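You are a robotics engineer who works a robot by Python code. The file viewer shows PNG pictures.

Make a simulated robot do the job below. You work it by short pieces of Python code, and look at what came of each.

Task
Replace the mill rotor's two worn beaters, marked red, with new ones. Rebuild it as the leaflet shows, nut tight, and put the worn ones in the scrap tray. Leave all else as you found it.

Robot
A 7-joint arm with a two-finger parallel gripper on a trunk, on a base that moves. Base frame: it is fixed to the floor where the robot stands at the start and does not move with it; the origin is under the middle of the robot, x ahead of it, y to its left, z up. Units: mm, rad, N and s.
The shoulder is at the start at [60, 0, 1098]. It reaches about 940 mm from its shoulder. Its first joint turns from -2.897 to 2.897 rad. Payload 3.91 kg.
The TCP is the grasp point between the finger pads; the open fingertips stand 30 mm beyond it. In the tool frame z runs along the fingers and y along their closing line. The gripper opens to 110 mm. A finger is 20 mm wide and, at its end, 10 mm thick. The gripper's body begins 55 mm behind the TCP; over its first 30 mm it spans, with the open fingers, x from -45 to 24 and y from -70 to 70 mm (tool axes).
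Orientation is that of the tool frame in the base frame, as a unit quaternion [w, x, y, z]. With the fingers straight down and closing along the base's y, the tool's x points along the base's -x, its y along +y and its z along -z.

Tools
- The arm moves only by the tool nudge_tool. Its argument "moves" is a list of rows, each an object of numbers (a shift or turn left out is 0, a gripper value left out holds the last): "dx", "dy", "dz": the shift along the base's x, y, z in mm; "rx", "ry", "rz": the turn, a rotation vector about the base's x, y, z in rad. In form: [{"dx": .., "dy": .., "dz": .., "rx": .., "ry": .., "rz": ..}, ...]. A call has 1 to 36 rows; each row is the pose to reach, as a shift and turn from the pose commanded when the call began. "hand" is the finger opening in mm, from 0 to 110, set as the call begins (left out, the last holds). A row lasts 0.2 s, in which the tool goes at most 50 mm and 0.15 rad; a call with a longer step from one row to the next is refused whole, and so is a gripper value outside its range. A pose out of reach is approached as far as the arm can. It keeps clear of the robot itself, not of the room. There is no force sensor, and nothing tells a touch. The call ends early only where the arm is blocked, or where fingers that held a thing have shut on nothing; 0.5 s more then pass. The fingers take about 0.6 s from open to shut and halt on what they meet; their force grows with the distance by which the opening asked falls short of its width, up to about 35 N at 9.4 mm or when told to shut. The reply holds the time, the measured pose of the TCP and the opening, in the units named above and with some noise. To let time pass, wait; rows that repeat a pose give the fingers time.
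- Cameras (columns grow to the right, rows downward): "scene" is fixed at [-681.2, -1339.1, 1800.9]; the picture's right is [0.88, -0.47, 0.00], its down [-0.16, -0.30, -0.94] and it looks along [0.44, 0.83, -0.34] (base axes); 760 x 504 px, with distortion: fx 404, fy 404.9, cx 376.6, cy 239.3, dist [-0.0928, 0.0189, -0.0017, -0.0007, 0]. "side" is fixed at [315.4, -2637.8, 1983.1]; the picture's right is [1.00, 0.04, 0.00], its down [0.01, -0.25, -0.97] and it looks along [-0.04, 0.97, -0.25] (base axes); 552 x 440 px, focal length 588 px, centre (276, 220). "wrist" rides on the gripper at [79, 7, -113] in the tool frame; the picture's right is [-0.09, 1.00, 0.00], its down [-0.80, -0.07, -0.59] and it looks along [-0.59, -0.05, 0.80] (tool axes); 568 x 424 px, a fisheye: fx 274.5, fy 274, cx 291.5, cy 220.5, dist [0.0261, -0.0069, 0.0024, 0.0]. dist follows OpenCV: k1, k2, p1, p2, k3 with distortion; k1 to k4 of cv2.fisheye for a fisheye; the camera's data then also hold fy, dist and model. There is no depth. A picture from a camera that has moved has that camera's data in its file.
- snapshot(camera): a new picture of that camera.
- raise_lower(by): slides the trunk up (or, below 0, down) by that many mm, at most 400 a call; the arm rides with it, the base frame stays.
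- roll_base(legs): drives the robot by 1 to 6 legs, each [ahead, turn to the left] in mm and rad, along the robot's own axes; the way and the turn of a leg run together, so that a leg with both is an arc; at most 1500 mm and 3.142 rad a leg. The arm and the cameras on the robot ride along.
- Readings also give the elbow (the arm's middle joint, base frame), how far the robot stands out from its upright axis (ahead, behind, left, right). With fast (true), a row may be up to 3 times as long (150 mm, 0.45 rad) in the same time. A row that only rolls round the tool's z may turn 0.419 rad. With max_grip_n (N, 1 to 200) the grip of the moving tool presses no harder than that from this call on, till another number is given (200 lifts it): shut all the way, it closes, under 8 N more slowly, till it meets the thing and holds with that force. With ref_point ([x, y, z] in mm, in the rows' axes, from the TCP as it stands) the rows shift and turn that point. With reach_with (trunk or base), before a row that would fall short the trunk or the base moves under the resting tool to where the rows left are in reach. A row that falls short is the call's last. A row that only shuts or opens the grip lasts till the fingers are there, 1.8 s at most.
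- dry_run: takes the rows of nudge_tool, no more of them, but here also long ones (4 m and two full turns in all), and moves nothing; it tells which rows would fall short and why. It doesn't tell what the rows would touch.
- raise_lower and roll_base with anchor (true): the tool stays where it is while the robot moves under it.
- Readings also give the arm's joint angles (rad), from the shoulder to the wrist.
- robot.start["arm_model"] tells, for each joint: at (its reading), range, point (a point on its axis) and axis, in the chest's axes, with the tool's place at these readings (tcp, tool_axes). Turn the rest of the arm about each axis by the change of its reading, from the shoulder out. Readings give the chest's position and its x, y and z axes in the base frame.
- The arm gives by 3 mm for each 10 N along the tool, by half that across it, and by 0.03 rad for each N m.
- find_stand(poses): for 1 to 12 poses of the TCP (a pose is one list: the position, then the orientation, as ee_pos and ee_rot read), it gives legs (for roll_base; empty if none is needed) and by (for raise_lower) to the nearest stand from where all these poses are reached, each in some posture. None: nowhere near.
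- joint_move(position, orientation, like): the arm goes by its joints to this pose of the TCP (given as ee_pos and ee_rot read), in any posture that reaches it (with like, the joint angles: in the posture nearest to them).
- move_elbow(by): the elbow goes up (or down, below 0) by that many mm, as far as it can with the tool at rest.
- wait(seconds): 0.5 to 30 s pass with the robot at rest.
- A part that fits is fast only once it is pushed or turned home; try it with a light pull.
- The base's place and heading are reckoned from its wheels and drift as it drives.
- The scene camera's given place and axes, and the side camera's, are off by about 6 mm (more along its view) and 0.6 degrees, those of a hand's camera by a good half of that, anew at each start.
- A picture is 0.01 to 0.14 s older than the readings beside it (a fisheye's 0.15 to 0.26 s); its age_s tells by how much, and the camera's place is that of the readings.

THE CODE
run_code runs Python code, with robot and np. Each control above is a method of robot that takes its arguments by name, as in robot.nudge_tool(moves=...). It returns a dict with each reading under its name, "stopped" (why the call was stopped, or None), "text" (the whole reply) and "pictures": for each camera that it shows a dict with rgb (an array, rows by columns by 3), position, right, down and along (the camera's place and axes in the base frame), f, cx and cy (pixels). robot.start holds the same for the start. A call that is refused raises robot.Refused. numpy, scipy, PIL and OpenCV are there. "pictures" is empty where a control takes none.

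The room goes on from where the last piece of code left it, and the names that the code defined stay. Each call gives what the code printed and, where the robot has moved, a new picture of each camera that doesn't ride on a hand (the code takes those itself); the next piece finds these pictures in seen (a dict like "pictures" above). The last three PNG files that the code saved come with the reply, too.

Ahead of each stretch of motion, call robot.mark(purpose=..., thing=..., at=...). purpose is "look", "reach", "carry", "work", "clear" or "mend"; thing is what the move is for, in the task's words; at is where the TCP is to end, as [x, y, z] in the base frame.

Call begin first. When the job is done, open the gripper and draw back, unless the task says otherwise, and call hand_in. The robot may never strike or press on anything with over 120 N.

Request:
begin()

```text
The code runs in /workdir/runs/start0.
time: 0.0
ee_pos: [162.0, -409.3, 1112.6]
ee_rot: [0.0, 0.0, 1.0, 0.0]
opening: 110.1
joint angles: [1.185, 0.173, -0.159, 1.943, 0.031, 1.03, -1.358]
elbow: [94.9, -96.6, 1467.5]
trunk travel left (down, up): [-543.0, 67.0]
robot x, y, heading: [1.7, -0.3, 0.0]
stands out: [250.0, 250.0, 258.0, 479.0]
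chest position: [1.5, 0.3, 1097.2]
chest axes: [[1.0, 0.0, 0.0], [0.0, 1.0, 0.0001], [0.0, -0.0001, 1.0]]
at 0 s; pictures: scene, side
```

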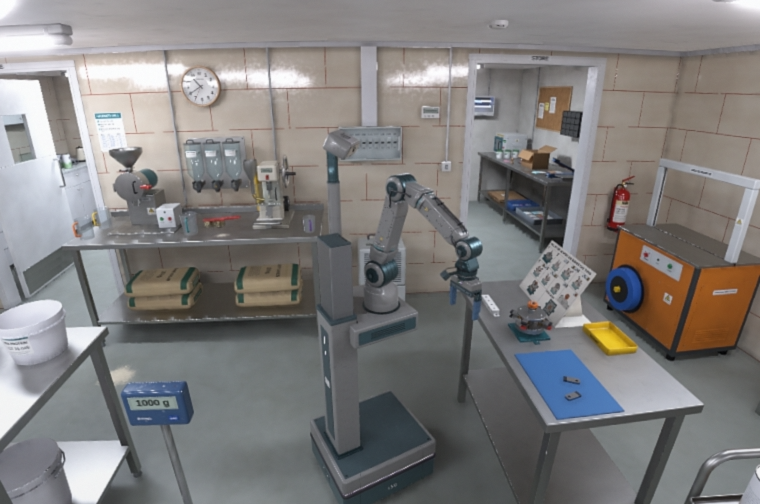

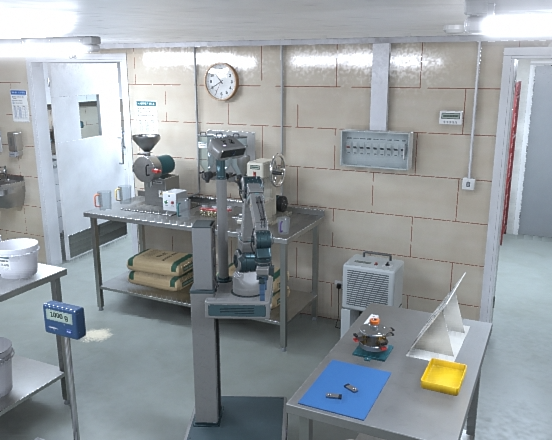

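```python
import cv2, numpy as np
from PIL import Image
print({k:v for k,v in robot.start.items() if k not in('pictures',)})
P=robot.start['pictures']
for k,v in P.items():
    print(k,{a:b for a,b in v.items() if a!='rgb'})
def crop(p,box,s,name):
    im=p['rgb'] if isinstance(p,dict) else p
    x0,y0,x1,y1=box
    c=cv2.resize(np.ascontiguousarray(im[y0:y1,x0:x1]),None,fx=s,fy=s,interpolation=cv2.INTER_CUBIC)
    Image.fromarray(c).save(name)
crop(P['scene'],(470,225,710,435),5,'a.png')
crop(P['side'],(280,260,500,440),5,'b.png')
w=robot.snapshot(camera='wrist')
print(w['text'])
print({a:b for a,b in w['pictures']['wrist'].items() if a!='rgb'})
crop(w['pictures']['wrist'],(0,0,568,424),2,'c.png')
```

```text
{'stopped': None, 'text': 'time: 0.0\nee_pos: [162.0, -409.3, 1112.6]\nee_rot: [0.0, 0.0, 1.0, 0.0]\nopening: 110.1\njoint angles: [1.185, 0.173, -0.159, 1.943, 0.031, 1.03, -1.358]\nelbow: [94.9, -96.6, 1467.5]\ntrunk travel left (down, up): [-543.0, 67.0]\nrobot x, y, heading: [1.7, -0.3, 0.0]\nstands out: [250.0, 250.0, 258.0, 479.0]\nchest position: [1.5, 0.3, 1097.2]\nchest axes: [[1.0, 0.0, 0.0], [0.0, 1.0, 0.0001], [0.0, -0.0001, 1.0]]', 'time': 0.0, 'ee_pos': [162.0, -409.3, 1112.6], 'ee_rot': [0.0, 0.0, 1.0, 0.0], 'opening': 110.1, 'joint angles': [1.185, 0.173, -0.159, 1.943, 0.031, 1.03, -1.358], 'elbow': [94.9, -96.6, 1467.5], 'trunk travel left (down, up)': [-543.0, 67.0], 'robot x, y, heading': [1.7, -0.3, 0.0], 'stands out': [250.0, 250.0, 258.0, 479.0], 'chest position': [1.5, 0.3, 1097.2], 'chest axes': [[1.0, 0.0, 0.0], [0.0, 1.0, 0.0001], [0.0, -0.0001, 1.0]], 'arm_model': {'at': [1.18473, 0.17244, -0.15952, 1.94168, 0.03176, 1.02957, -1.35856], 'range': [[-2.86234, 2.86234], [-1.46608, 2.05949], [-2.56563, 2.56563], [0.03491, 2.56563], [-2.86234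, 2.86234], [-2.00713, 2.00713], [-3.00197, 3.00197]], 'point': [[60.0, 0.0, -159.9], [60.0, 0.1, 0.1], [67.4, -18.1, 112.4], [92.8, -96.7, 368.0], [118.4, -209.3, 342.7], [161.4, -408.7, 220.2], [161.4, -408.7, 150.2]], 'axis': [[0.0, -0.0001, -1.0], [0.9264, 0.3765, 0.0], [0.0646, -0.1589, 0.9852], [0.9736, 0.2267, -0.0273], [0.1807, -0.8379, -0.515], [0.9775, 0.2108, 0.0], [0.0, -0.0001, -1.0]], 'slides': [False, False, False, False, False, False, False], 'tcp': [161.4, -408.7, 15.2], 'tool_axes': [[-1.0, -0.0001, 0.0], [-0.0001, 1.0, -0.0001], [0.0, -0.0001, -1.0]]}}
scene {'position': array([ -681.2, -1339.1,  1800.9]), 'right': array([ 0.8827, -0.47  ,  0.    ]), 'down': array([-0.1586, -0.2978, -0.9414]), 'along': array([ 0.4424,  0.8309, -0.3374]), 'f': 404.0, 'cx': 376.6, 'cy': 239.3, 'fy': 404.9, 'dist': array([-0.0928,  0.0189, -0.0017, -0.0007,  0.    ]), 'model': 'radial', 'age_s': 0.021}
wrist {'position': array([  83. , -402.7, 1227. ]), 'right': array([ 8.87e-02,  9.96e-01, -5.00e-04]), 'down': array([ 0.8006, -0.0709,  0.5951]), 'along': array([ 0.5927, -0.0532, -0.8037]), 'f': 274.5, 'cx': 291.5, 'cy': 220.5, 'fy': 274.0, 'dist': array([ 0.0261, -0.0069,  0.0024,  0.    ]), 'model': 'fisheye', 'age_s': 0.193}
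side {'position': array([  315.4, -2637.8,  1983.1]), 'right': array([0.999 , 0.0446, 0.    ]), 'down': array([ 0.0113, -0.2524, -0.9675]), 'along': array([-0.0432,  0.9666, -0.2527]), 'f': 587.8, 'cx': 276.0, 'cy': 220.0, 'age_s': 0.034}
taken
{'position': array([  83. , -402.7, 1227. ]), 'right': array([ 8.87e-02,  9.96e-01, -5.00e-04]), 'down': array([ 0.8006, -0.0709,  0.5951]), 'along': array([ 0.5927, -0.0532, -0.8037]), 'f': 274.5, 'cx': 291.5, 'cy': 220.5, 'fy': 274.0, 'dist': array([ 0.0261, -0.0069,  0.0024,  0.    ]), 'model': 'fisheye', 'age_s': 0.193}
at 0 s; pictures: a.png, b.png, c.png
```

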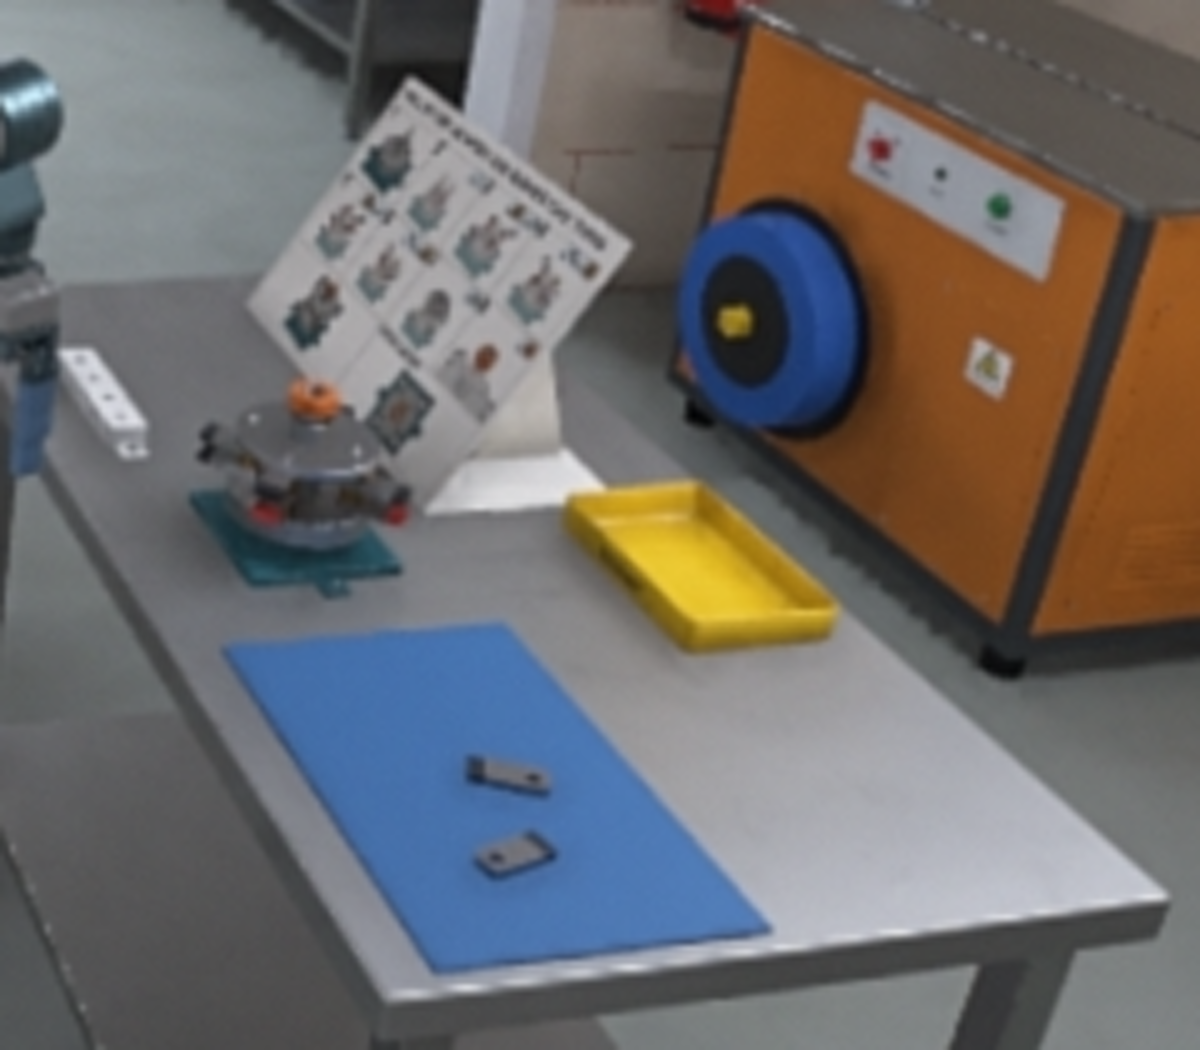

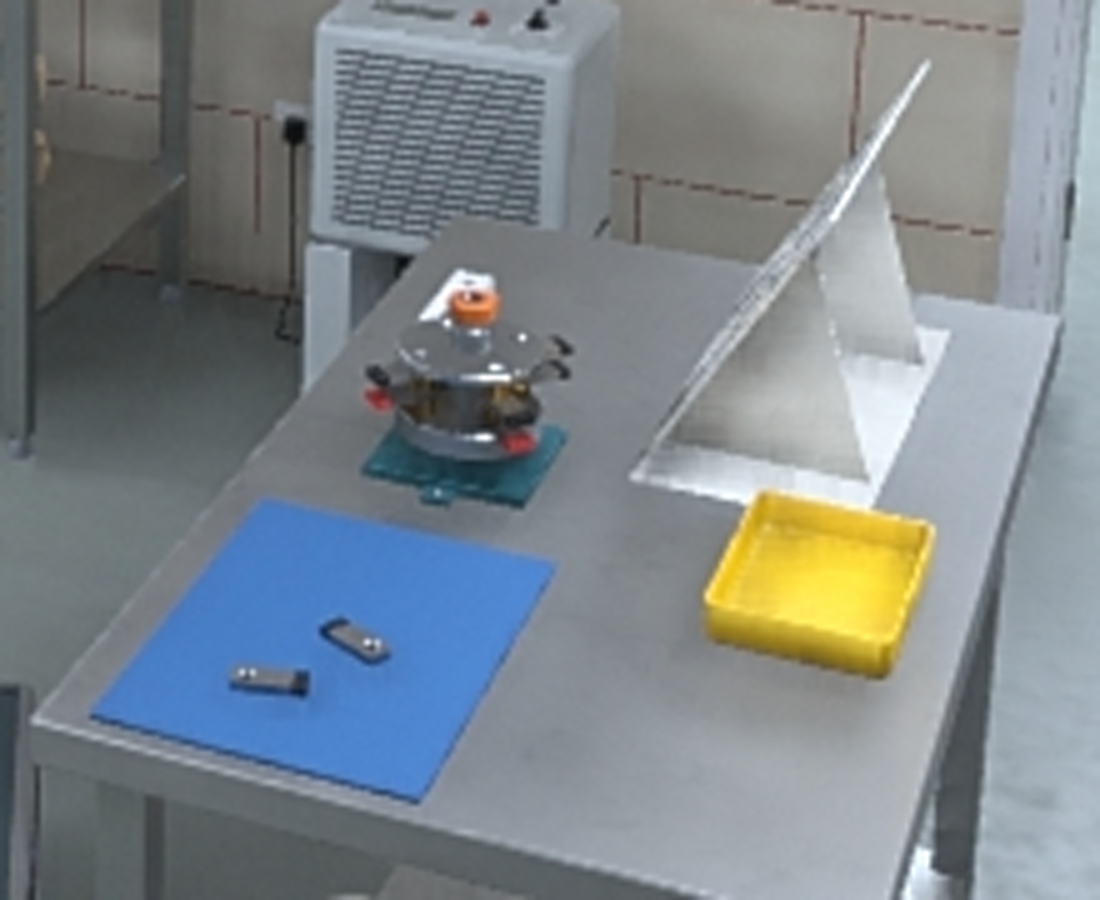

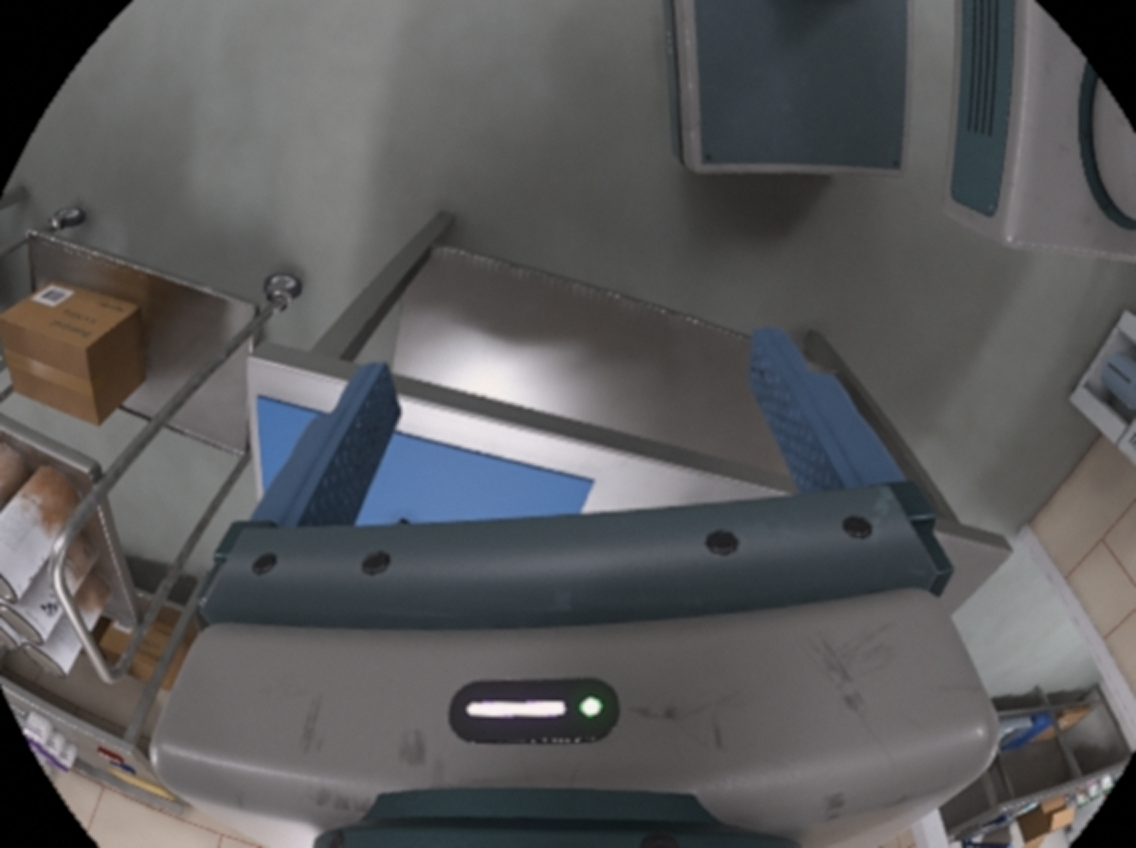

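```python
from scipy.spatial.transform import Rotation as Rot
def Kof(p): return np.array([[p['f'],0,p['cx']],[0,p.get('fy',p['f']),p['cy']],[0,0,1.]])
def Rof(p):
    R=np.stack([p['right'],p['down'],p['along']],1).astype(float)
    u,s,vt=np.linalg.svd(R); return u@vt
def ray(p,uv):
    uv=np.array(uv,float).reshape(-1,1,2)
    if p.get('model')=='fisheye': n=cv2.fisheye.undistortPoints(uv,Kof(p),np.array(p['dist'],float))
    elif 'dist' in p: n=cv2.undistortPointsIter(uv,Kof(p),np.array(p['dist'],float),None,None,(3,50,1e-9))
    else: n=cv2.undistortPoints(uv,Kof(p),None)
    n=n.reshape(-1,2); d=np.c_[n,np.ones(len(n))]@Rof(p).T
    d/=np.linalg.norm(d,axis=1)[:,None]
    return d if len(d)>1 else d[0]
def proj(p,X):
    X=np.array(X,float).reshape(-1,3); c=(X-p['position'])@Rof(p)
    if p.get('model')=='fisheye':
        r=np.hypot(c[:,0],c[:,1])+1e-12; th=np.arctan2(r,c[:,2]); k=p['dist']
        td=th*(1+k[0]*th**2+k[1]*th**4+k[2]*th**6+k[3]*th**8)
        return np.c_[p['f']*td*c[:,0]/r+p['cx'],p['fy']*td*c[:,1]/r+p['cy']]
    return cv2.projectPoints(c,np.zeros(3),np.zeros(3),Kof(p),np.array(p.get('dist',np.zeros(5)),float))[0].reshape(-1,2)
def tri(*obs):
    A=np.zeros((3,3));b=np.zeros(3)
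    for p,uv in obs:
        d=ray(p,uv);M=np.eye(3)-np.outer(d,d);A+=M;b+=M@p['position']
    X=np.linalg.solve(A,b)
    return X,[float(np.round(np.linalg.norm(np.cross(ray(p,uv),X-p['position'])),1)) for p,uv in obs]
def onz(p,uv,z):
    d=ray(p,uv)
    if d.ndim==1: return p['position']+d*(z-p['position'][2])/d[2]
    return p['position']+d*((z-p['position'][2])/d[:,2])[:,None]
np.set_printoptions(precision=2,suppress=True,linewidth=160)
A=lambda x,y:(470+(x+.5)/5-.5,225+(y+.5)/5-.5)
B=lambda x,y:(280+(x+.5)/5-.5,260+(y+.5)/5-.5)
pts={'nut':((314,388),(474,297)),'red1':((266,514),(378,399)),'red2':((397,515),(517,443)),
'matNW':((224,650),(263,499)),'matNE':((506,624),(556,564)),'matSE':((772,929),(419,799)),'matSW':((436,970),(91,715)),
'tableSW':((387,1000),(34,720)),'b1':((510,775),(355,640)),'b2':((515,853),(268,679)),
'trayNW':((568,498),(762,493)),'trayNE':((697,483),(934,523)),'traySE':((838,606),(888,646)),'traySW':((692,622),(705,598)),
'leafTopS':((632,243),(835,215)),'leafTopN':((411,77),(927,62)),'leafBotS':((425,512),(632,478)),
'baseSW':((250,578),(362,468)),'baseSE':((400,567),(524,499)),'rackN':((78,350),(474,272))}
for k,(a,b) in pts.items():
    print(k,*tri((P['scene'],A(*a)),(P['side'],B(*b))))
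```

```text
nut [ 632.44 -309.56  954.11] [9.4, 9.4]
red1 [ 550.93 -344.96  873.43] [7.9, 7.9]
red2 [ 662.55 -392.68  861.39] [9.7, 9.7]
matNW [ 452.7  -403.95  807.98] [6.8, 6.8]
matNE [ 681.41 -501.78  810.03] [8.5, 8.5]
matSE [ 540.69 -830.72  808.86] [7.9, 7.9]
matSW [ 313.2  -733.7   806.94] [7.4, 7.4]
tableSW [ 271.64 -730.18  799.16] [7.1, 7.1]
b1 [ 511.51 -635.7   816.54] [8.4, 8.4]
b2 [ 443.3  -693.07  816.18] [8.2, 8.2]
trayNW [ 857.64 -427.1   837.65] [8.9, 8.9]
trayNE [ 984.09 -473.08  838.55] [8.9, 8.9]
traySE [ 902.67 -657.14  837.94] [11.3, 11.3]
traySW [ 777.38 -604.03  839.91] [7.6, 7.6]
leafTopS [ 902.67 -409.6  1073.67] [7.5, 7.5]
leafTopN [1076.97  -24.98 1072.57] [11.0, 11.0]
leafBotS [ 767.62 -346.99  807.68] [9.4, 9.4]
baseSW [ 540.   -347.86  812.47] [9.7, 9.7]
baseSE [ 669.23 -400.15  812.68] [8.2, 8.2]
rackN [675.83  21.81 831.2 ] [8.2, 8.2]
at 0 s; pictures: none, as the robot has not moved
```

```python
def q2R(q): return Rot.from_quat([q[1],q[2],q[3],q[0]]).as_matrix()
def R2q(R):
    q=Rot.from_matrix(R).as_quat(); return [float(q[3]),float(q[0]),float(q[1]),float(q[2])]
Rz=lambda a:Rot.from_rotvec([0,0,a]).as_matrix()
Ry=lambda a:Rot.from_rotvec([0,a,0]).as_matrix()
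Rx=lambda a:Rot.from_rotvec([a,0,0]).as_matrix()
R0=q2R([0,0,1,0])
rad=np.radians;deg=np.degrees
def Rt(yaw,pitch=0,roll=0): # deg; pitch>0: fingers lean away (along yaw direction)
    return Rz(rad(yaw))@Ry(-rad(pitch))@Rx(rad(roll))@R0
poses=[[632,-310,950]+R2q(Rt(-23)),[443,-693,845]+R2q(Rt(-23)),[870,-520,860]+R2q(Rt(-23)),[675,22,900]+R2q(Rt(-23)),[632,-310,1080]+R2q(Rt(-23))]
print(robot.find_stand(poses=poses)['text'])
# averaged pictures
def avg(cam,n=8):
    ps=[robot.snapshot(camera=cam)['pictures'][cam] for i in range(n)]
    p=dict(ps[-1]); p['rgb']=np.clip(np.mean([q['rgb'] for q in ps],0)+.5,0,255).astype(np.uint8)
    for k in('position','right','down','along'): p[k]=np.mean([q[k] for q in ps],0)
    return p
S0=avg('scene');D0=avg('side')
crop(S0,(505,235,605,345),10,'a.png')
crop(S0,(290,270,720,504),3,'b.png')
W0=avg('wrist',4)
for uv in [(252/2,357/2),(785/2,488/2)]: print('edge',onz(W0,uv,805))
print('leg foot',onz(W0,(445/2,215/2),0),onz(W0,(815/2,335/2),0))
print('shelf corner',[onz(W0,(440/2,248/2),z) for z in (150,200,250)])
print(onz(S0,(461,403),0))
```

```text
legs: [[0.0, -0.588], [270.4, 0.0], [0.0, 0.326]]
by: 0.0
edge [ 265.34 -739.9   805.  ]
edge [ 475.86 -220.56  805.  ]
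leg foot [ 327.14 -737.74    0.  ] [700.67 143.56   0.  ]
shelf corner [array([ 364.48, -720.16,  150.  ]), array([ 351.41, -705.42,  200.  ]), array([ 338.34, -690.69,  250.  ])]
[720.28 166.83   0.  ]
at 0 s; pictures: scene, side, a.png, b.png
```

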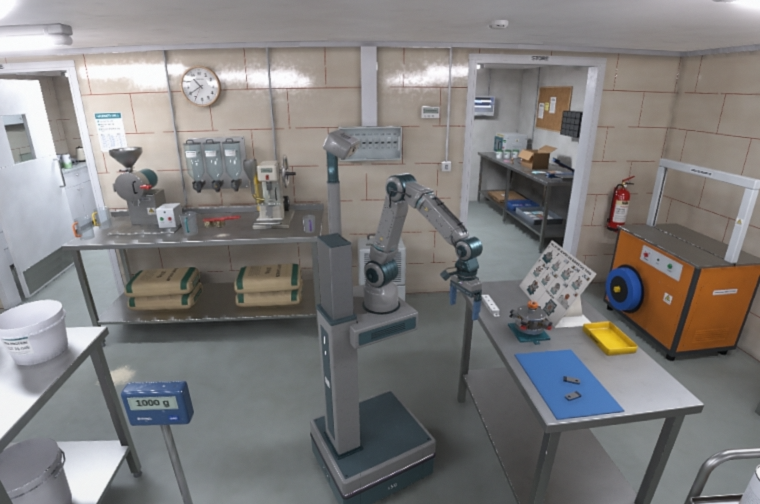

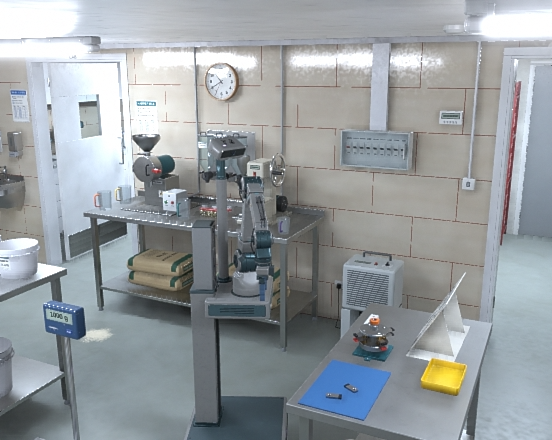

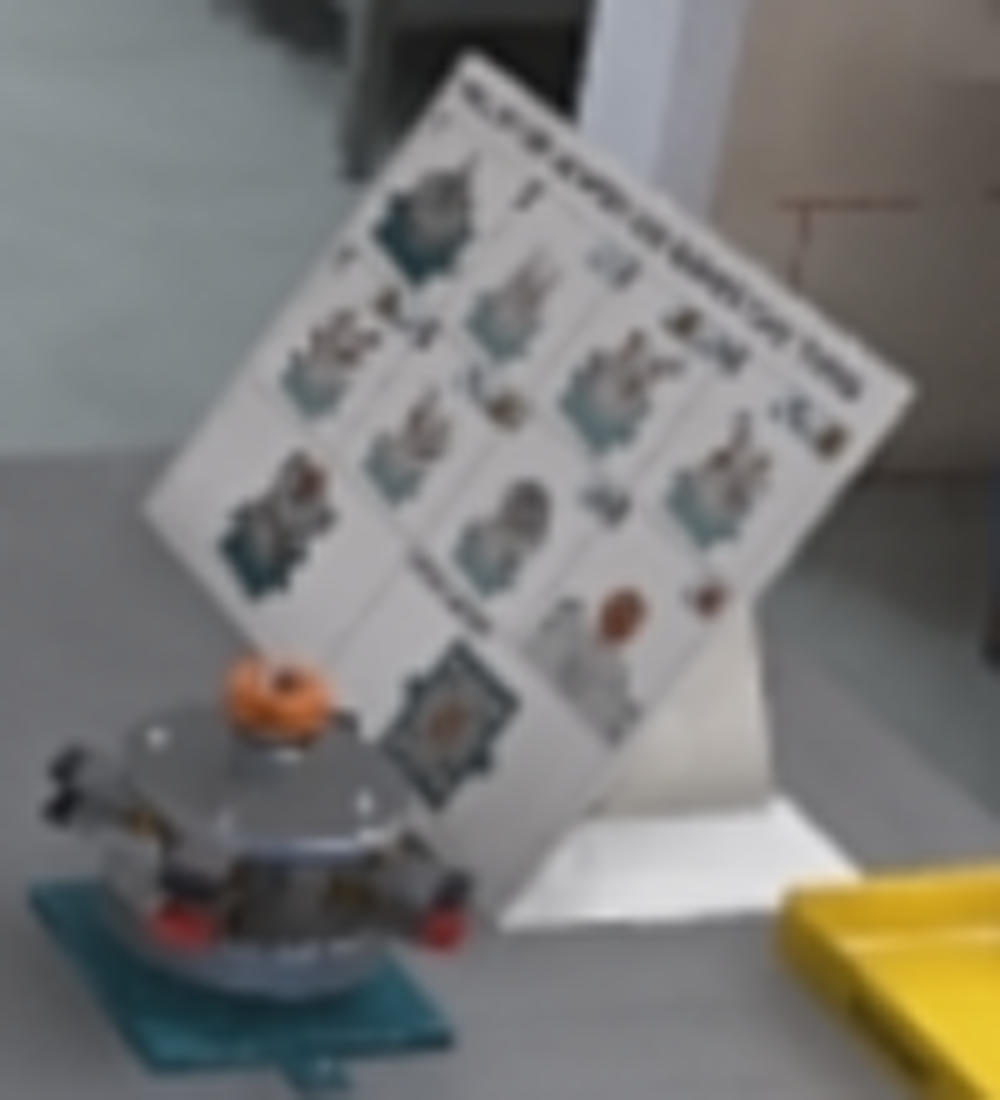

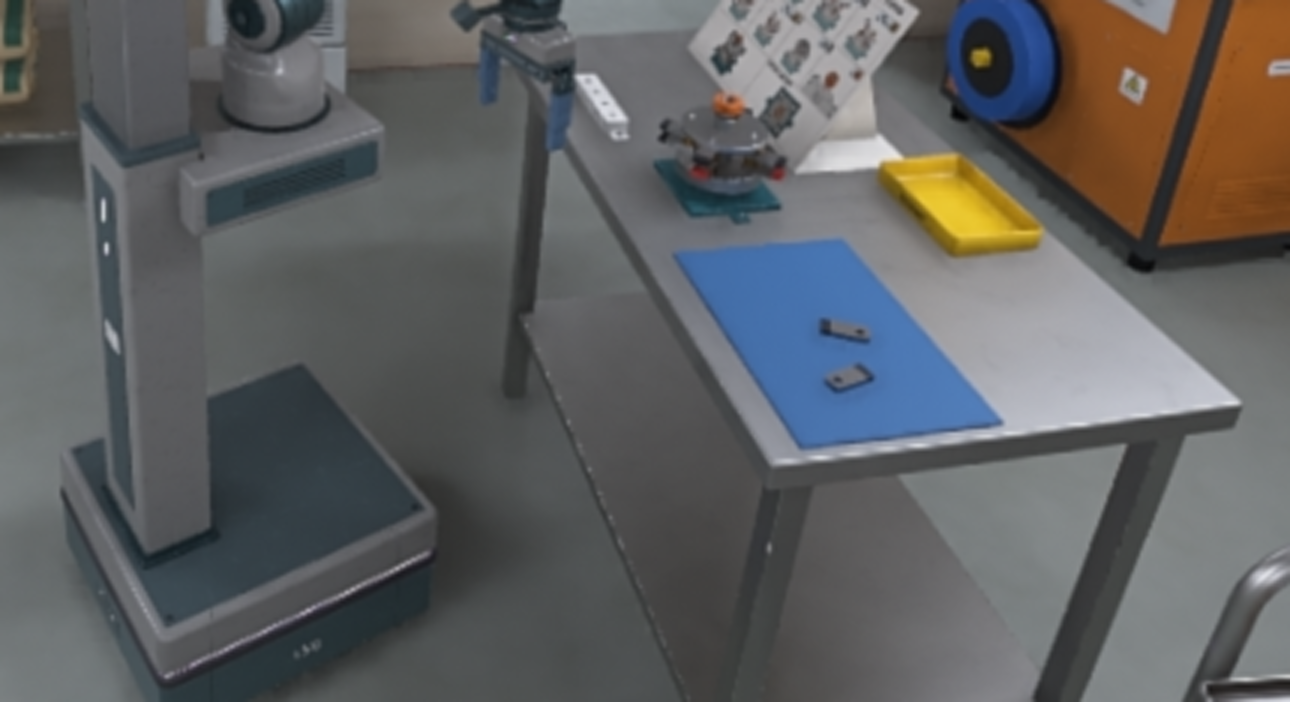

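```python
print(tri((S0,(157,403)),(D0,(65,320))))
robot.mark(purpose='reach',thing='mill rotor on the table',at=[200,-572,1113])
r=robot.roll_base(legs=[[0,-0.75],[245,0.36]])
print(r['text'])
LAST=r
W1=avg('wrist',4); crop(W1,(0,0,568,424),2,'c.png')
```

```text
(array([-860.72,   37.24,  755.73]), [2.9, 2.9])
time: 3.9
ee_pos: [211.4, -571.8, 1113.3]
ee_rot: [0.0, 0.189, 0.982, 0.0]
opening: 110.1
joint angles: [1.185, 0.173, -0.161, 1.943, 0.031, 1.028, -1.36]
elbow: [264.5, -256.3, 1465.9]
trunk travel left (down, up): [-543.0, 67.0]
robot x, y, heading: [216.9, -132.1, -0.381]
stands out: [250.0, 255.0, 258.0, 479.0]
chest position: [212.4, -132.7, 1098.9]
chest axes: [[0.9285, -0.3712, 0.0006], [0.3712, 0.9285, 0.0001], [-0.0006, 0.0001, 1.0]]
at 4 s; pictures: scene, side, c.png
```

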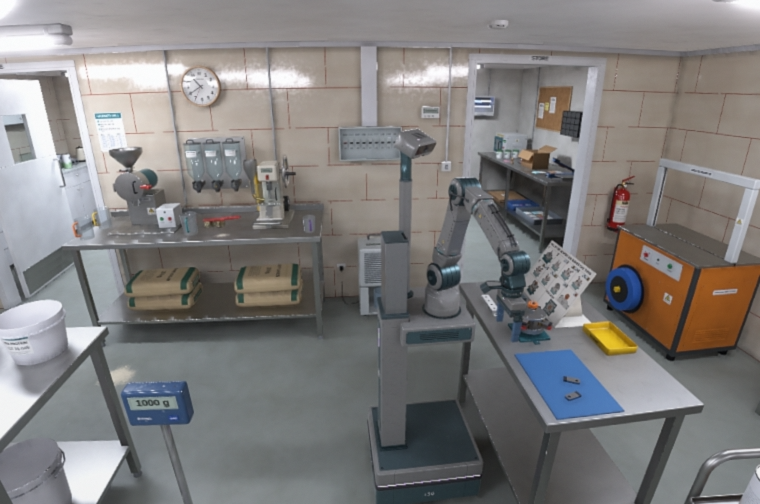

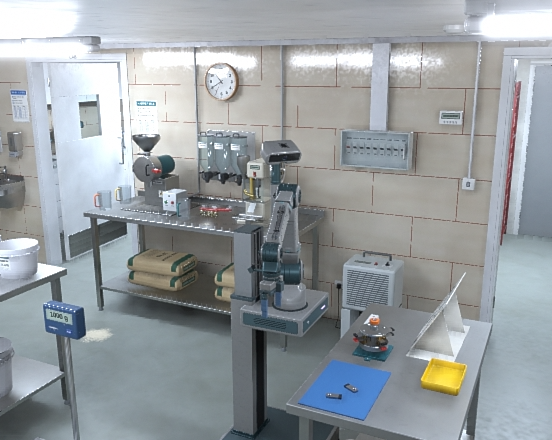

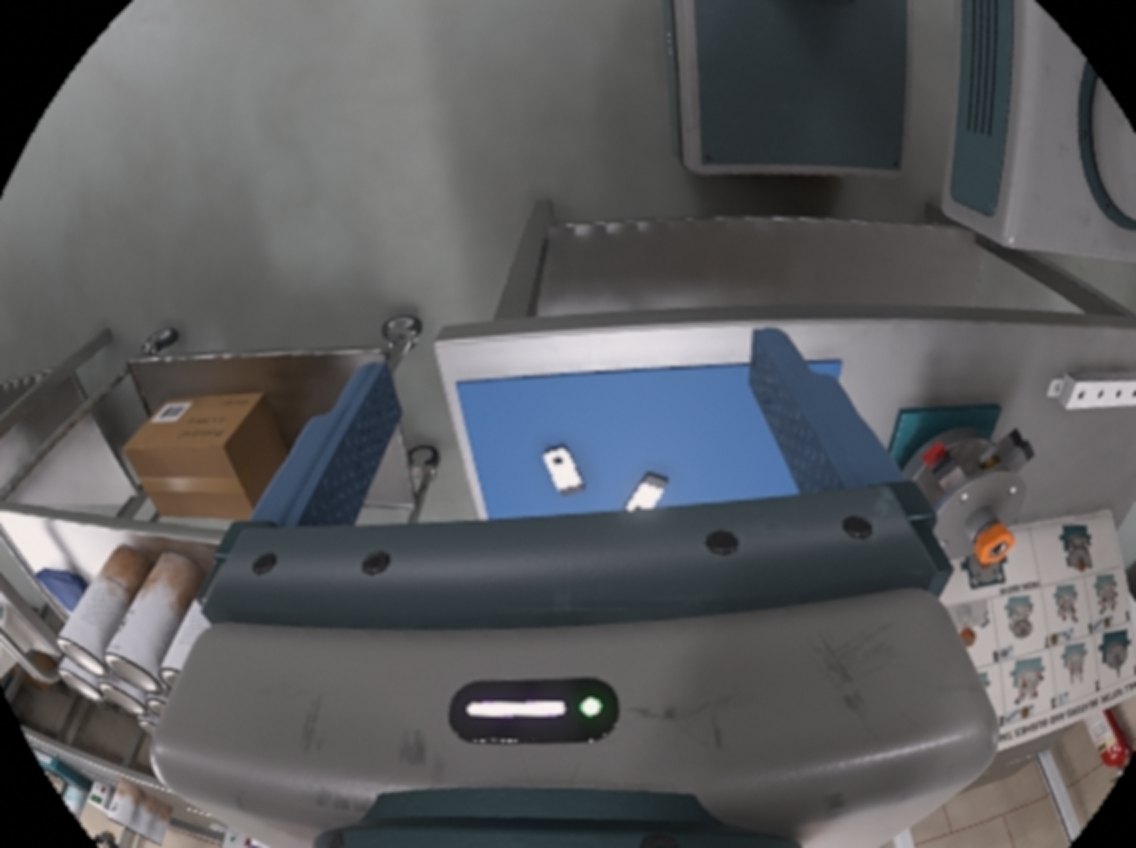

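```python
from scipy.spatial.transform import Slerp
TB=Rz(rad(-22.0))   # table frame -> base frame
def toT(p):
    p=dict(p)
    for k in('position','right','down','along'): p[k]=TB.T@np.array(p[k],float)
    return p
def meas(r): return TB.T@np.array(r['ee_pos']),TB.T@q2R(r['ee_rot'])
CMD=[meas(LAST)[0],Rt(deg(-0.381)+22)]
LOG=[]
def ypr(R):
    e=Rot.from_matrix(R@R0.T).as_euler('ZYX',degrees=True); return np.array([e[0],-e[1],e[2]])
def mkrows(poses):
    rows=[]
    for p,R in poses:
        d=TB@(np.array(p,float)-CMD[0]); rv=TB@Rot.from_matrix(R@CMD[1].T).as_rotvec()
        rows.append(dict(dx=float(d[0]),dy=float(d[1]),dz=float(d[2]),rx=float(rv[0]),ry=float(rv[1]),rz=float(rv[2])))
    return rows
def plan(wps,v=42,w=0.135,blend=25,ease=True):
    # wps: list of (pos,R[,v]); rounded corners, even timing
    pts=[(CMD[0],CMD[1],v)]+[(np.array(x[0],float),x[1],x[2] if len(x)>2 else v) for x in wps]
    Ps=[pts[0][0]];Rs=[pts[0][1]];Vs=[pts[1][2]]
    def lerp(a,b,t): return a[0]+(b[0]-a[0])*t, Rot.from_rotvec(Rot.from_matrix(b[1]@a[1].T).as_rotvec()*t).as_matrix()@a[1]
    n=len(pts);L=[np.linalg.norm(pts[i+1][0]-pts[i][0]) for i in range(n-1)]
    bl=[0]+[min(blend,0.45*L[i-1],0.45*L[i]) for i in range(1,n-1)]+[0]
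    for i in range(n-1):
        t0=bl[i]/L[i] if L[i]>1e-6 else 0; t1=1-bl[i+1]/L[i] if L[i]>1e-6 else 1
        for t in np.linspace(t0,t1,40)[1:]:
            p,R=lerp(pts[i],pts[i+1],t);Ps.append(p);Rs.append(R);Vs.append(pts[i+1][2])
        if i<n-2 and bl[i+1]>0:
            a=lerp(pts[i],pts[i+1],t1);c=lerp(pts[i+1],pts[i+2],bl[i+1]/L[i+1])
            for t in np.linspace(0,1,15)[1:]:
                p,R=lerp(lerp(a,pts[i+1],t),lerp(pts[i+1],c,t),t);Ps.append(p);Rs.append(R);Vs.append(pts[i+1][2]*(1-t)+pts[i+2][2]*t)
    dt=[max(np.linalg.norm(Ps[i+1]-Ps[i])/Vs[i+1],Rot.from_matrix(Rs[i+1]@Rs[i].T).magnitude()/w,1e-9) for i in range(len(Ps)-1)]
    T=np.r_[0,np.cumsum(dt)]
    if ease and T[-1]>1:
        N=int(np.ceil(T[-1]+1)); st=np.ones(N); st[0]=st[-1]=.5
    else: N=max(1,int(np.ceil(T[-1]))); st=np.ones(N)
    ts=np.cumsum(st)/st.sum()*T[-1]; ts=np.minimum(ts,T[-1])
    sl=Slerp(T,Rot.from_matrix(np.array(Rs)));Ps=np.array(Ps)
    return [(np.array([np.interp(t,T,Ps[:,k]) for k in range(3)]),sl(t).as_matrix()) for t in ts]
def report(r):
    p,R=meas(r)
    print('t',r['time'],'pos',p,'ypr',ypr(R),'err',p-CMD[0],'open',r['opening'],'q',r['joint angles'],'chest z',r['chest position'][2],'STOP:' if r['stopped'] else '',r['stopped'] or '')
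def send(poses,**kw):
    global LAST
    for i in range(0,len(poses),36):
        ch=poses[i:i+36]
        r=robot.nudge_tool(moves=mkrows(ch),**kw); LAST=r
        CMD[0],CMD[1]=np.array(ch[-1][0],float),ch[-1][1]
        LOG.append((CMD[0].copy(),CMD[1].copy(),{k:v for k,v in r.items() if k!='pictures'}))
        if r['stopped']:
            print(r['text']); report(r); raise RuntimeError('stopped')
    report(r); return r
def go(wps,v=42,w=0.135,blend=25,**kw): return send(plan(wps,v,w,blend),**kw)
def dry(wps,**k):
    ps=plan(wps,**k)
    if len(ps)>36: ps=[ps[int(i)] for i in np.linspace(0,len(ps)-1,36)]
    print(robot.dry_run(moves=mkrows(ps))['text'])
def mark(purpose,thing,at): robot.mark(purpose=purpose,thing=thing,at=[float(round(x,1)) for x in TB@np.array(at,float)])
PICS={}
def shot(name,n=6):
    robot.snapshot(camera='wrist')
    p=toT(avg('wrist',n)); p['cmd']=(CMD[0].copy(),CMD[1].copy()); p['open']=LAST['opening']; PICS[name]=p; return p
W1=toT(W1); S0T=toT(S0); D0T=toT(D0)
print(CMD[0],ypr(CMD[1]))
print('nut',onz(W1,(998/2,547/2),954),'mat corners',onz(W1,(457/2,381/2),807),onz(W1,(842/2,360/2),807))
for k,(a,b) in pts.items(): print(k,tri((S0T,A(*a)),(D0T,B(*b)))[0])
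dry([([680,-70,1090],Rt(0,25)),([825,165,1080],Rt(0,58))])
```

```text
[ 410.21 -450.97 1113.3 ] [ 0.17 -0.    0.  ]
nut [687.64 -86.26 954.  ] mat corners [ 563.98 -577.01  807.  ] [ 568.08 -225.29  807.  ]
nut [702.35 -50.1  954.11]
red1 [ 640.04 -113.45  873.43]
red2 [ 761.4  -115.9   861.39]
matNW [ 571.06 -204.95  807.98]
matNE [ 819.76 -209.98  810.03]
matSE [ 812.51 -567.68  808.86]
matSW [ 565.24 -562.94  806.94]
tableSW [ 525.39 -575.25  799.16]
b1 [ 712.4  -397.79  816.54]
b2 [ 670.65 -476.54  816.18]
trayNW [955.19 -74.73 837.65]
trayNE [1089.65  -69.98  838.55]
traySE [1083.11 -271.14  837.94]
traySW [ 947.05 -268.84  839.91]
leafTopS [ 990.38  -41.63 1073.67]
leafTopN [1007.91  380.28 1072.57]
leafBotS [841.7  -34.17 807.68]
baseSW [ 630.99 -120.25  812.47]
baseSE [ 770.4  -120.31  812.68]
rackN [618.45 273.4  831.2 ]
every row is in reach
at 4 s; pictures: scene, side
```

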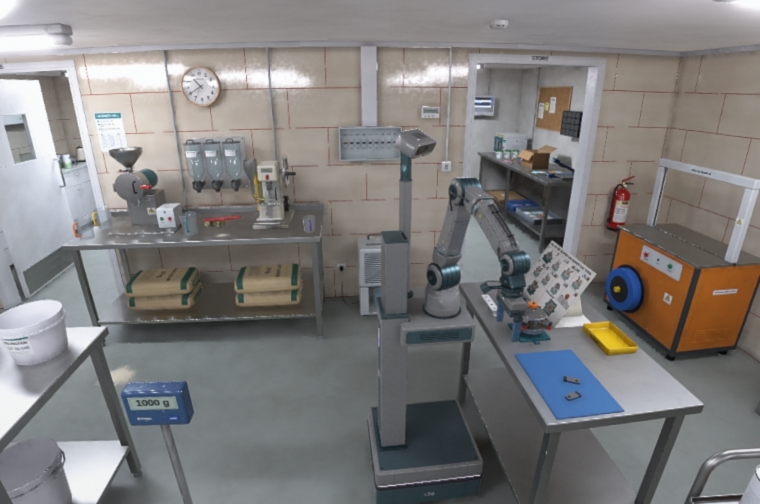

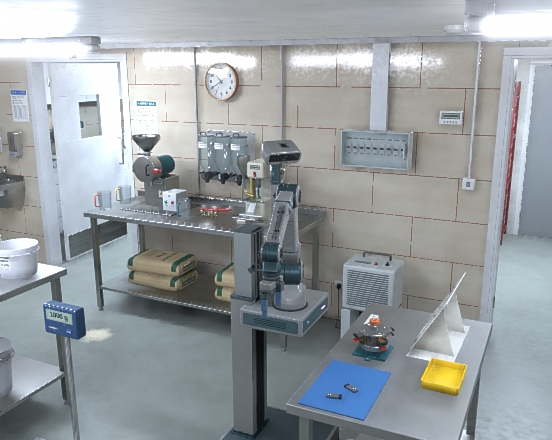

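```python
mark('look','leaflet',[825,160,1075])
go([([670,-170,1045],Rt(0,27))])
pA=shot('A')
go([([825,160,1075],Rt(0,58))])
pB=shot('B',10)
def view(p,X,fov=40,size=900,name=None,up=(0,0,1),gain=1.0):
    # virtual upright pinhole view toward X
    al=np.array(X,float)-p['position'];al/=np.linalg.norm(al)
    ri=np.cross(al,up);ri/=np.linalg.norm(ri);dn=np.cross(al,ri)
    if np.isscalar(size): size=(size,size)
    f=size[0]/2/np.tan(rad(fov/2))
    xx,yy=np.meshgrid(np.arange(size[0])-size[0]/2,np.arange(size[1])-size[1]/2)
    d=al*f+xx[...,None]*ri+yy[...,None]*dn
    uv=proj(p,p['position']+d.reshape(-1,3)).reshape(size[1],size[0],2).astype(np.float32)
    im=cv2.remap(p['rgb'],uv[...,0],uv[...,1],cv2.INTER_LANCZOS4)
    if gain!=1: im=(255*(im/255.)**(1/gain)).astype(np.uint8)
    q=dict(rgb=im,position=p['position'],right=ri,down=dn,along=al,f=f,cx=size[0]/2,cy=size[1]/2)
    if name: Image.fromarray(im).save(name)
    return q
def rect(p,o,ex,ey,w,h,s,name=None,gain=1.0):
    xx,yy=np.meshgrid(np.arange(int(w*s))/s,np.arange(int(h*s))/s)
    X=np.array(o,float)+xx[...,None]*np.array(ex)+yy[...,None]*np.array(ey)
    uv=proj(p,X.reshape(-1,3)).reshape(*xx.shape,2).astype(np.float32)
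    im=cv2.remap(p['rgb'],uv[...,0],uv[...,1],cv2.INTER_LANCZOS4)
    if gain!=1: im=(255*(im/255.)**(1/gain)).astype(np.uint8)
    if name: Image.fromarray(im).save(name)
    return im
def full(p,name): Image.fromarray(cv2.resize(np.ascontiguousarray(p['rgb'][::-1,::-1]),None,fx=2,fy=2,interpolation=cv2.INTER_CUBIC)).save(name)
full(pA,'a.png'); vA=view(pA,(700,-60,880),45,1000,'b.png')
rect(pB,(1005,390,1085),(0,-1,0),(-.514,0,-.857),470,340,3,'c.png');
```

```text
t 6.6 pos [ 670.22 -171.41 1043.  ] ypr [ 0.02 26.67 -0.24] err [ 0.22 -1.41 -2.  ] open 110.1 q [0.688, 0.035, 0.248, 2.431, 0.635, 0.305, -1.012] chest z 1098.9  
t 9.9 pos [ 825.    159.57 1072.7 ] ypr [ 0.05 57.98 -0.37] err [-0.   -0.43 -2.3 ] open 110.1 q [0.353, 0.609, 1.094, 2.169, 1.054, -0.977, -1.0] chest z 1099.2
at 10 s; pictures: scene, side, a.png, b.png, c.png
```

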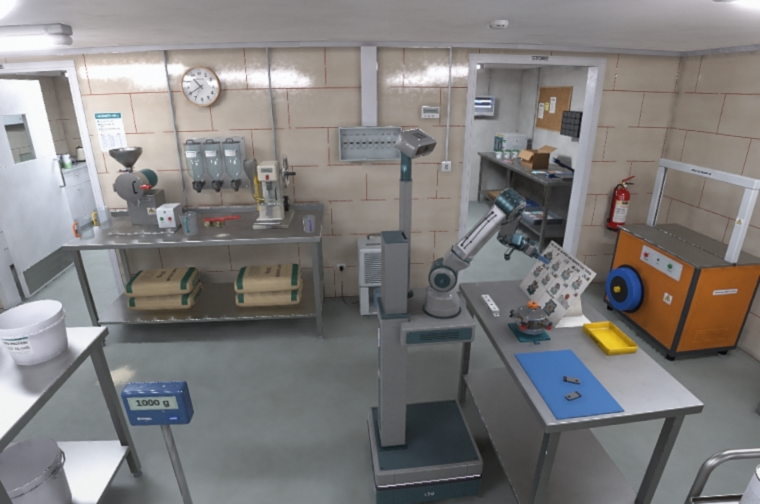

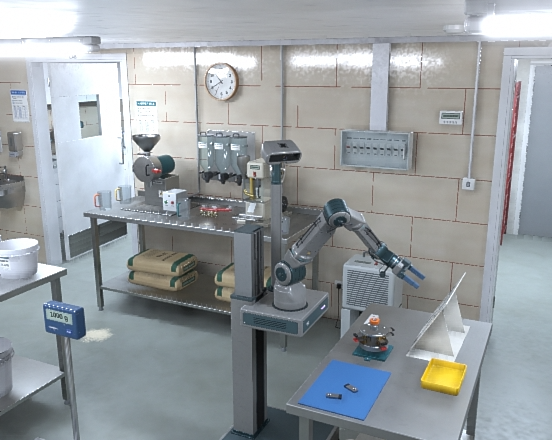

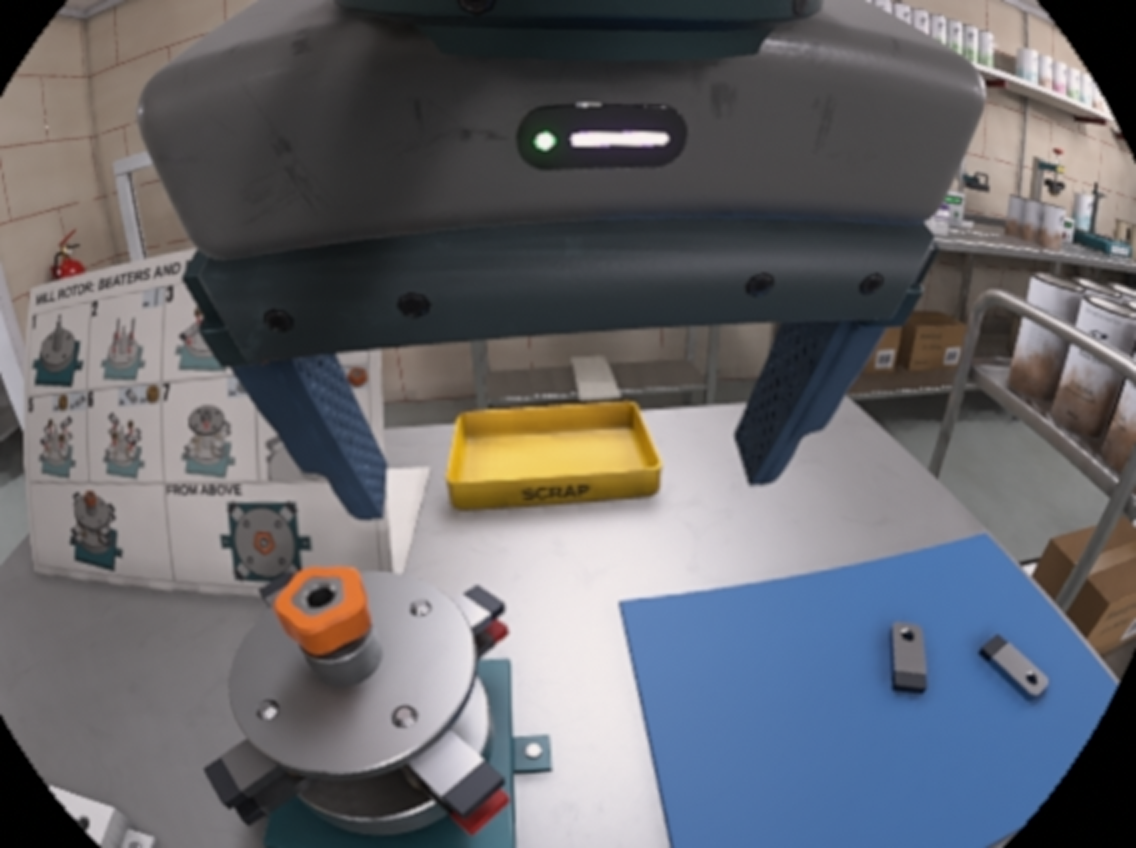

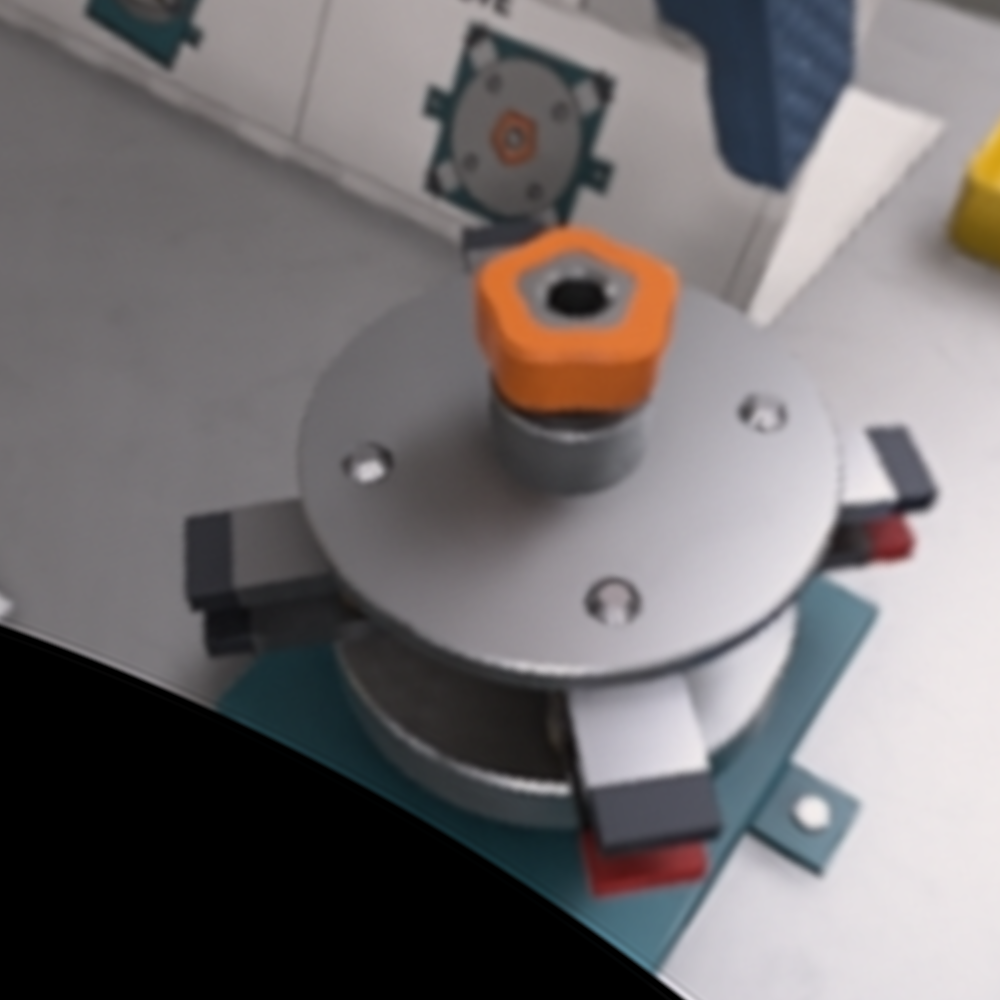

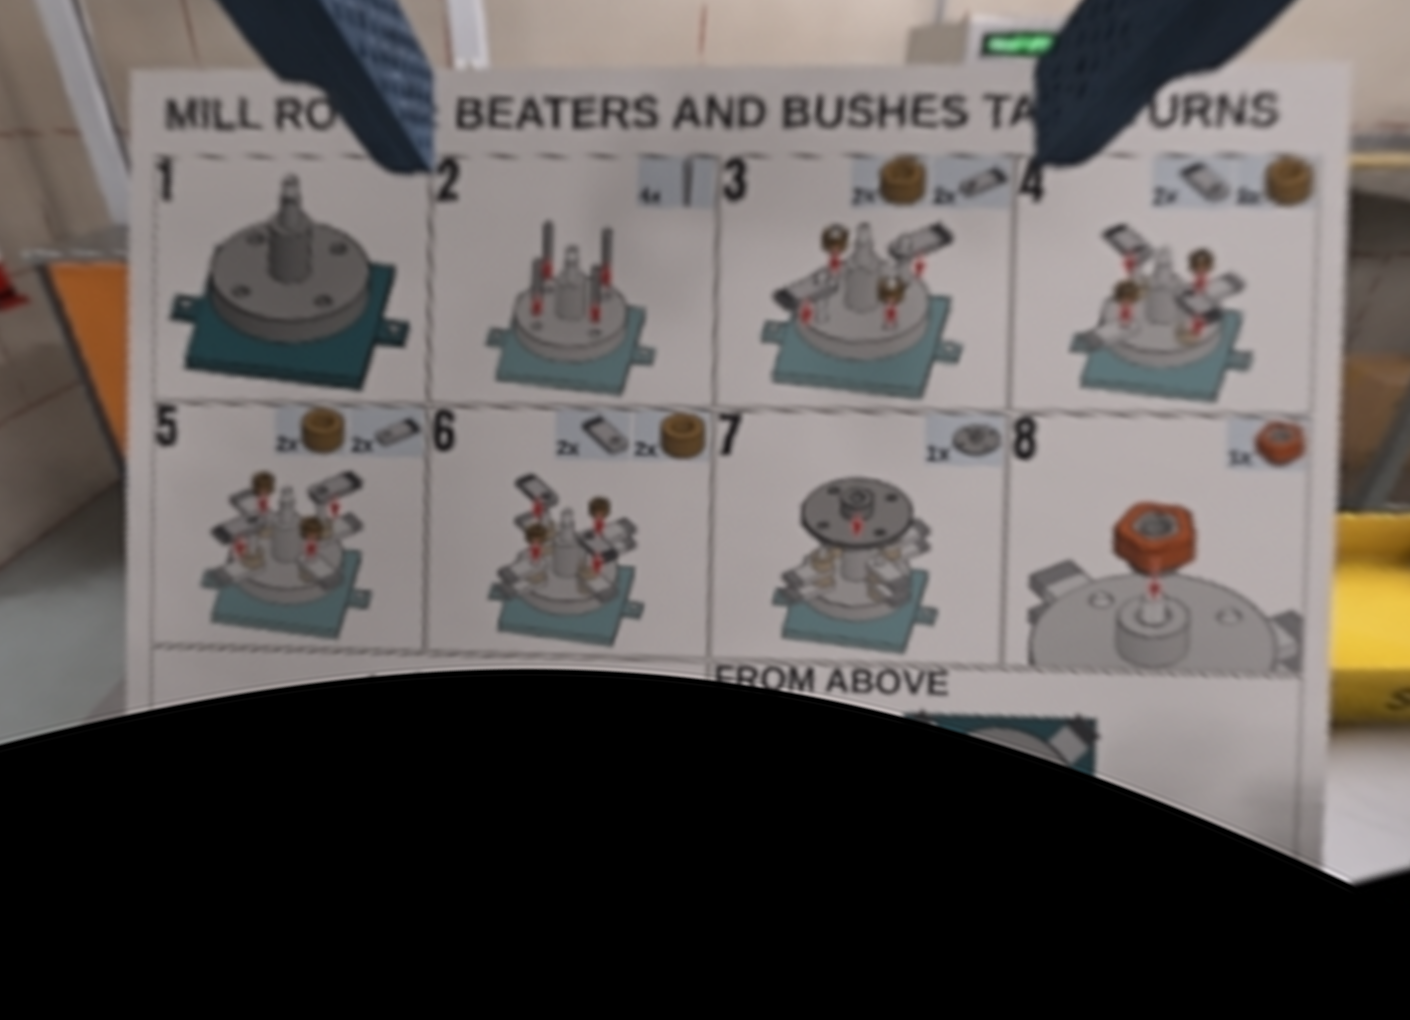

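```python
pB2=shot('B',30)
def sharp(p,a=1.2,s=1.0):
    q=dict(p);f=p['rgb'].astype(np.float32);q['rgb']=np.clip(f+a*(f-cv2.GaussianBlur(f,(0,0),s)),0,255).astype(np.uint8);return q
o=np.array((1005,390,1085.));ex=np.array((0,-1,0.));ey=np.array((-.514,0,-.857))
rect(sharp(pB2),o+ex*235+ey*48,ex,ey,210,92,7,'a.png',1.2)
rect(sharp(pB2),o+ex*48+ey*130,ex,ey,210,92,7,'b.png',1.2)
rect(sharp(pA),o+ex*20+ey*190,ex,ey,440,150,3.3,'c.png',1.2);
```

```text
at 10 s; pictures: a.png, b.png, c.png
```

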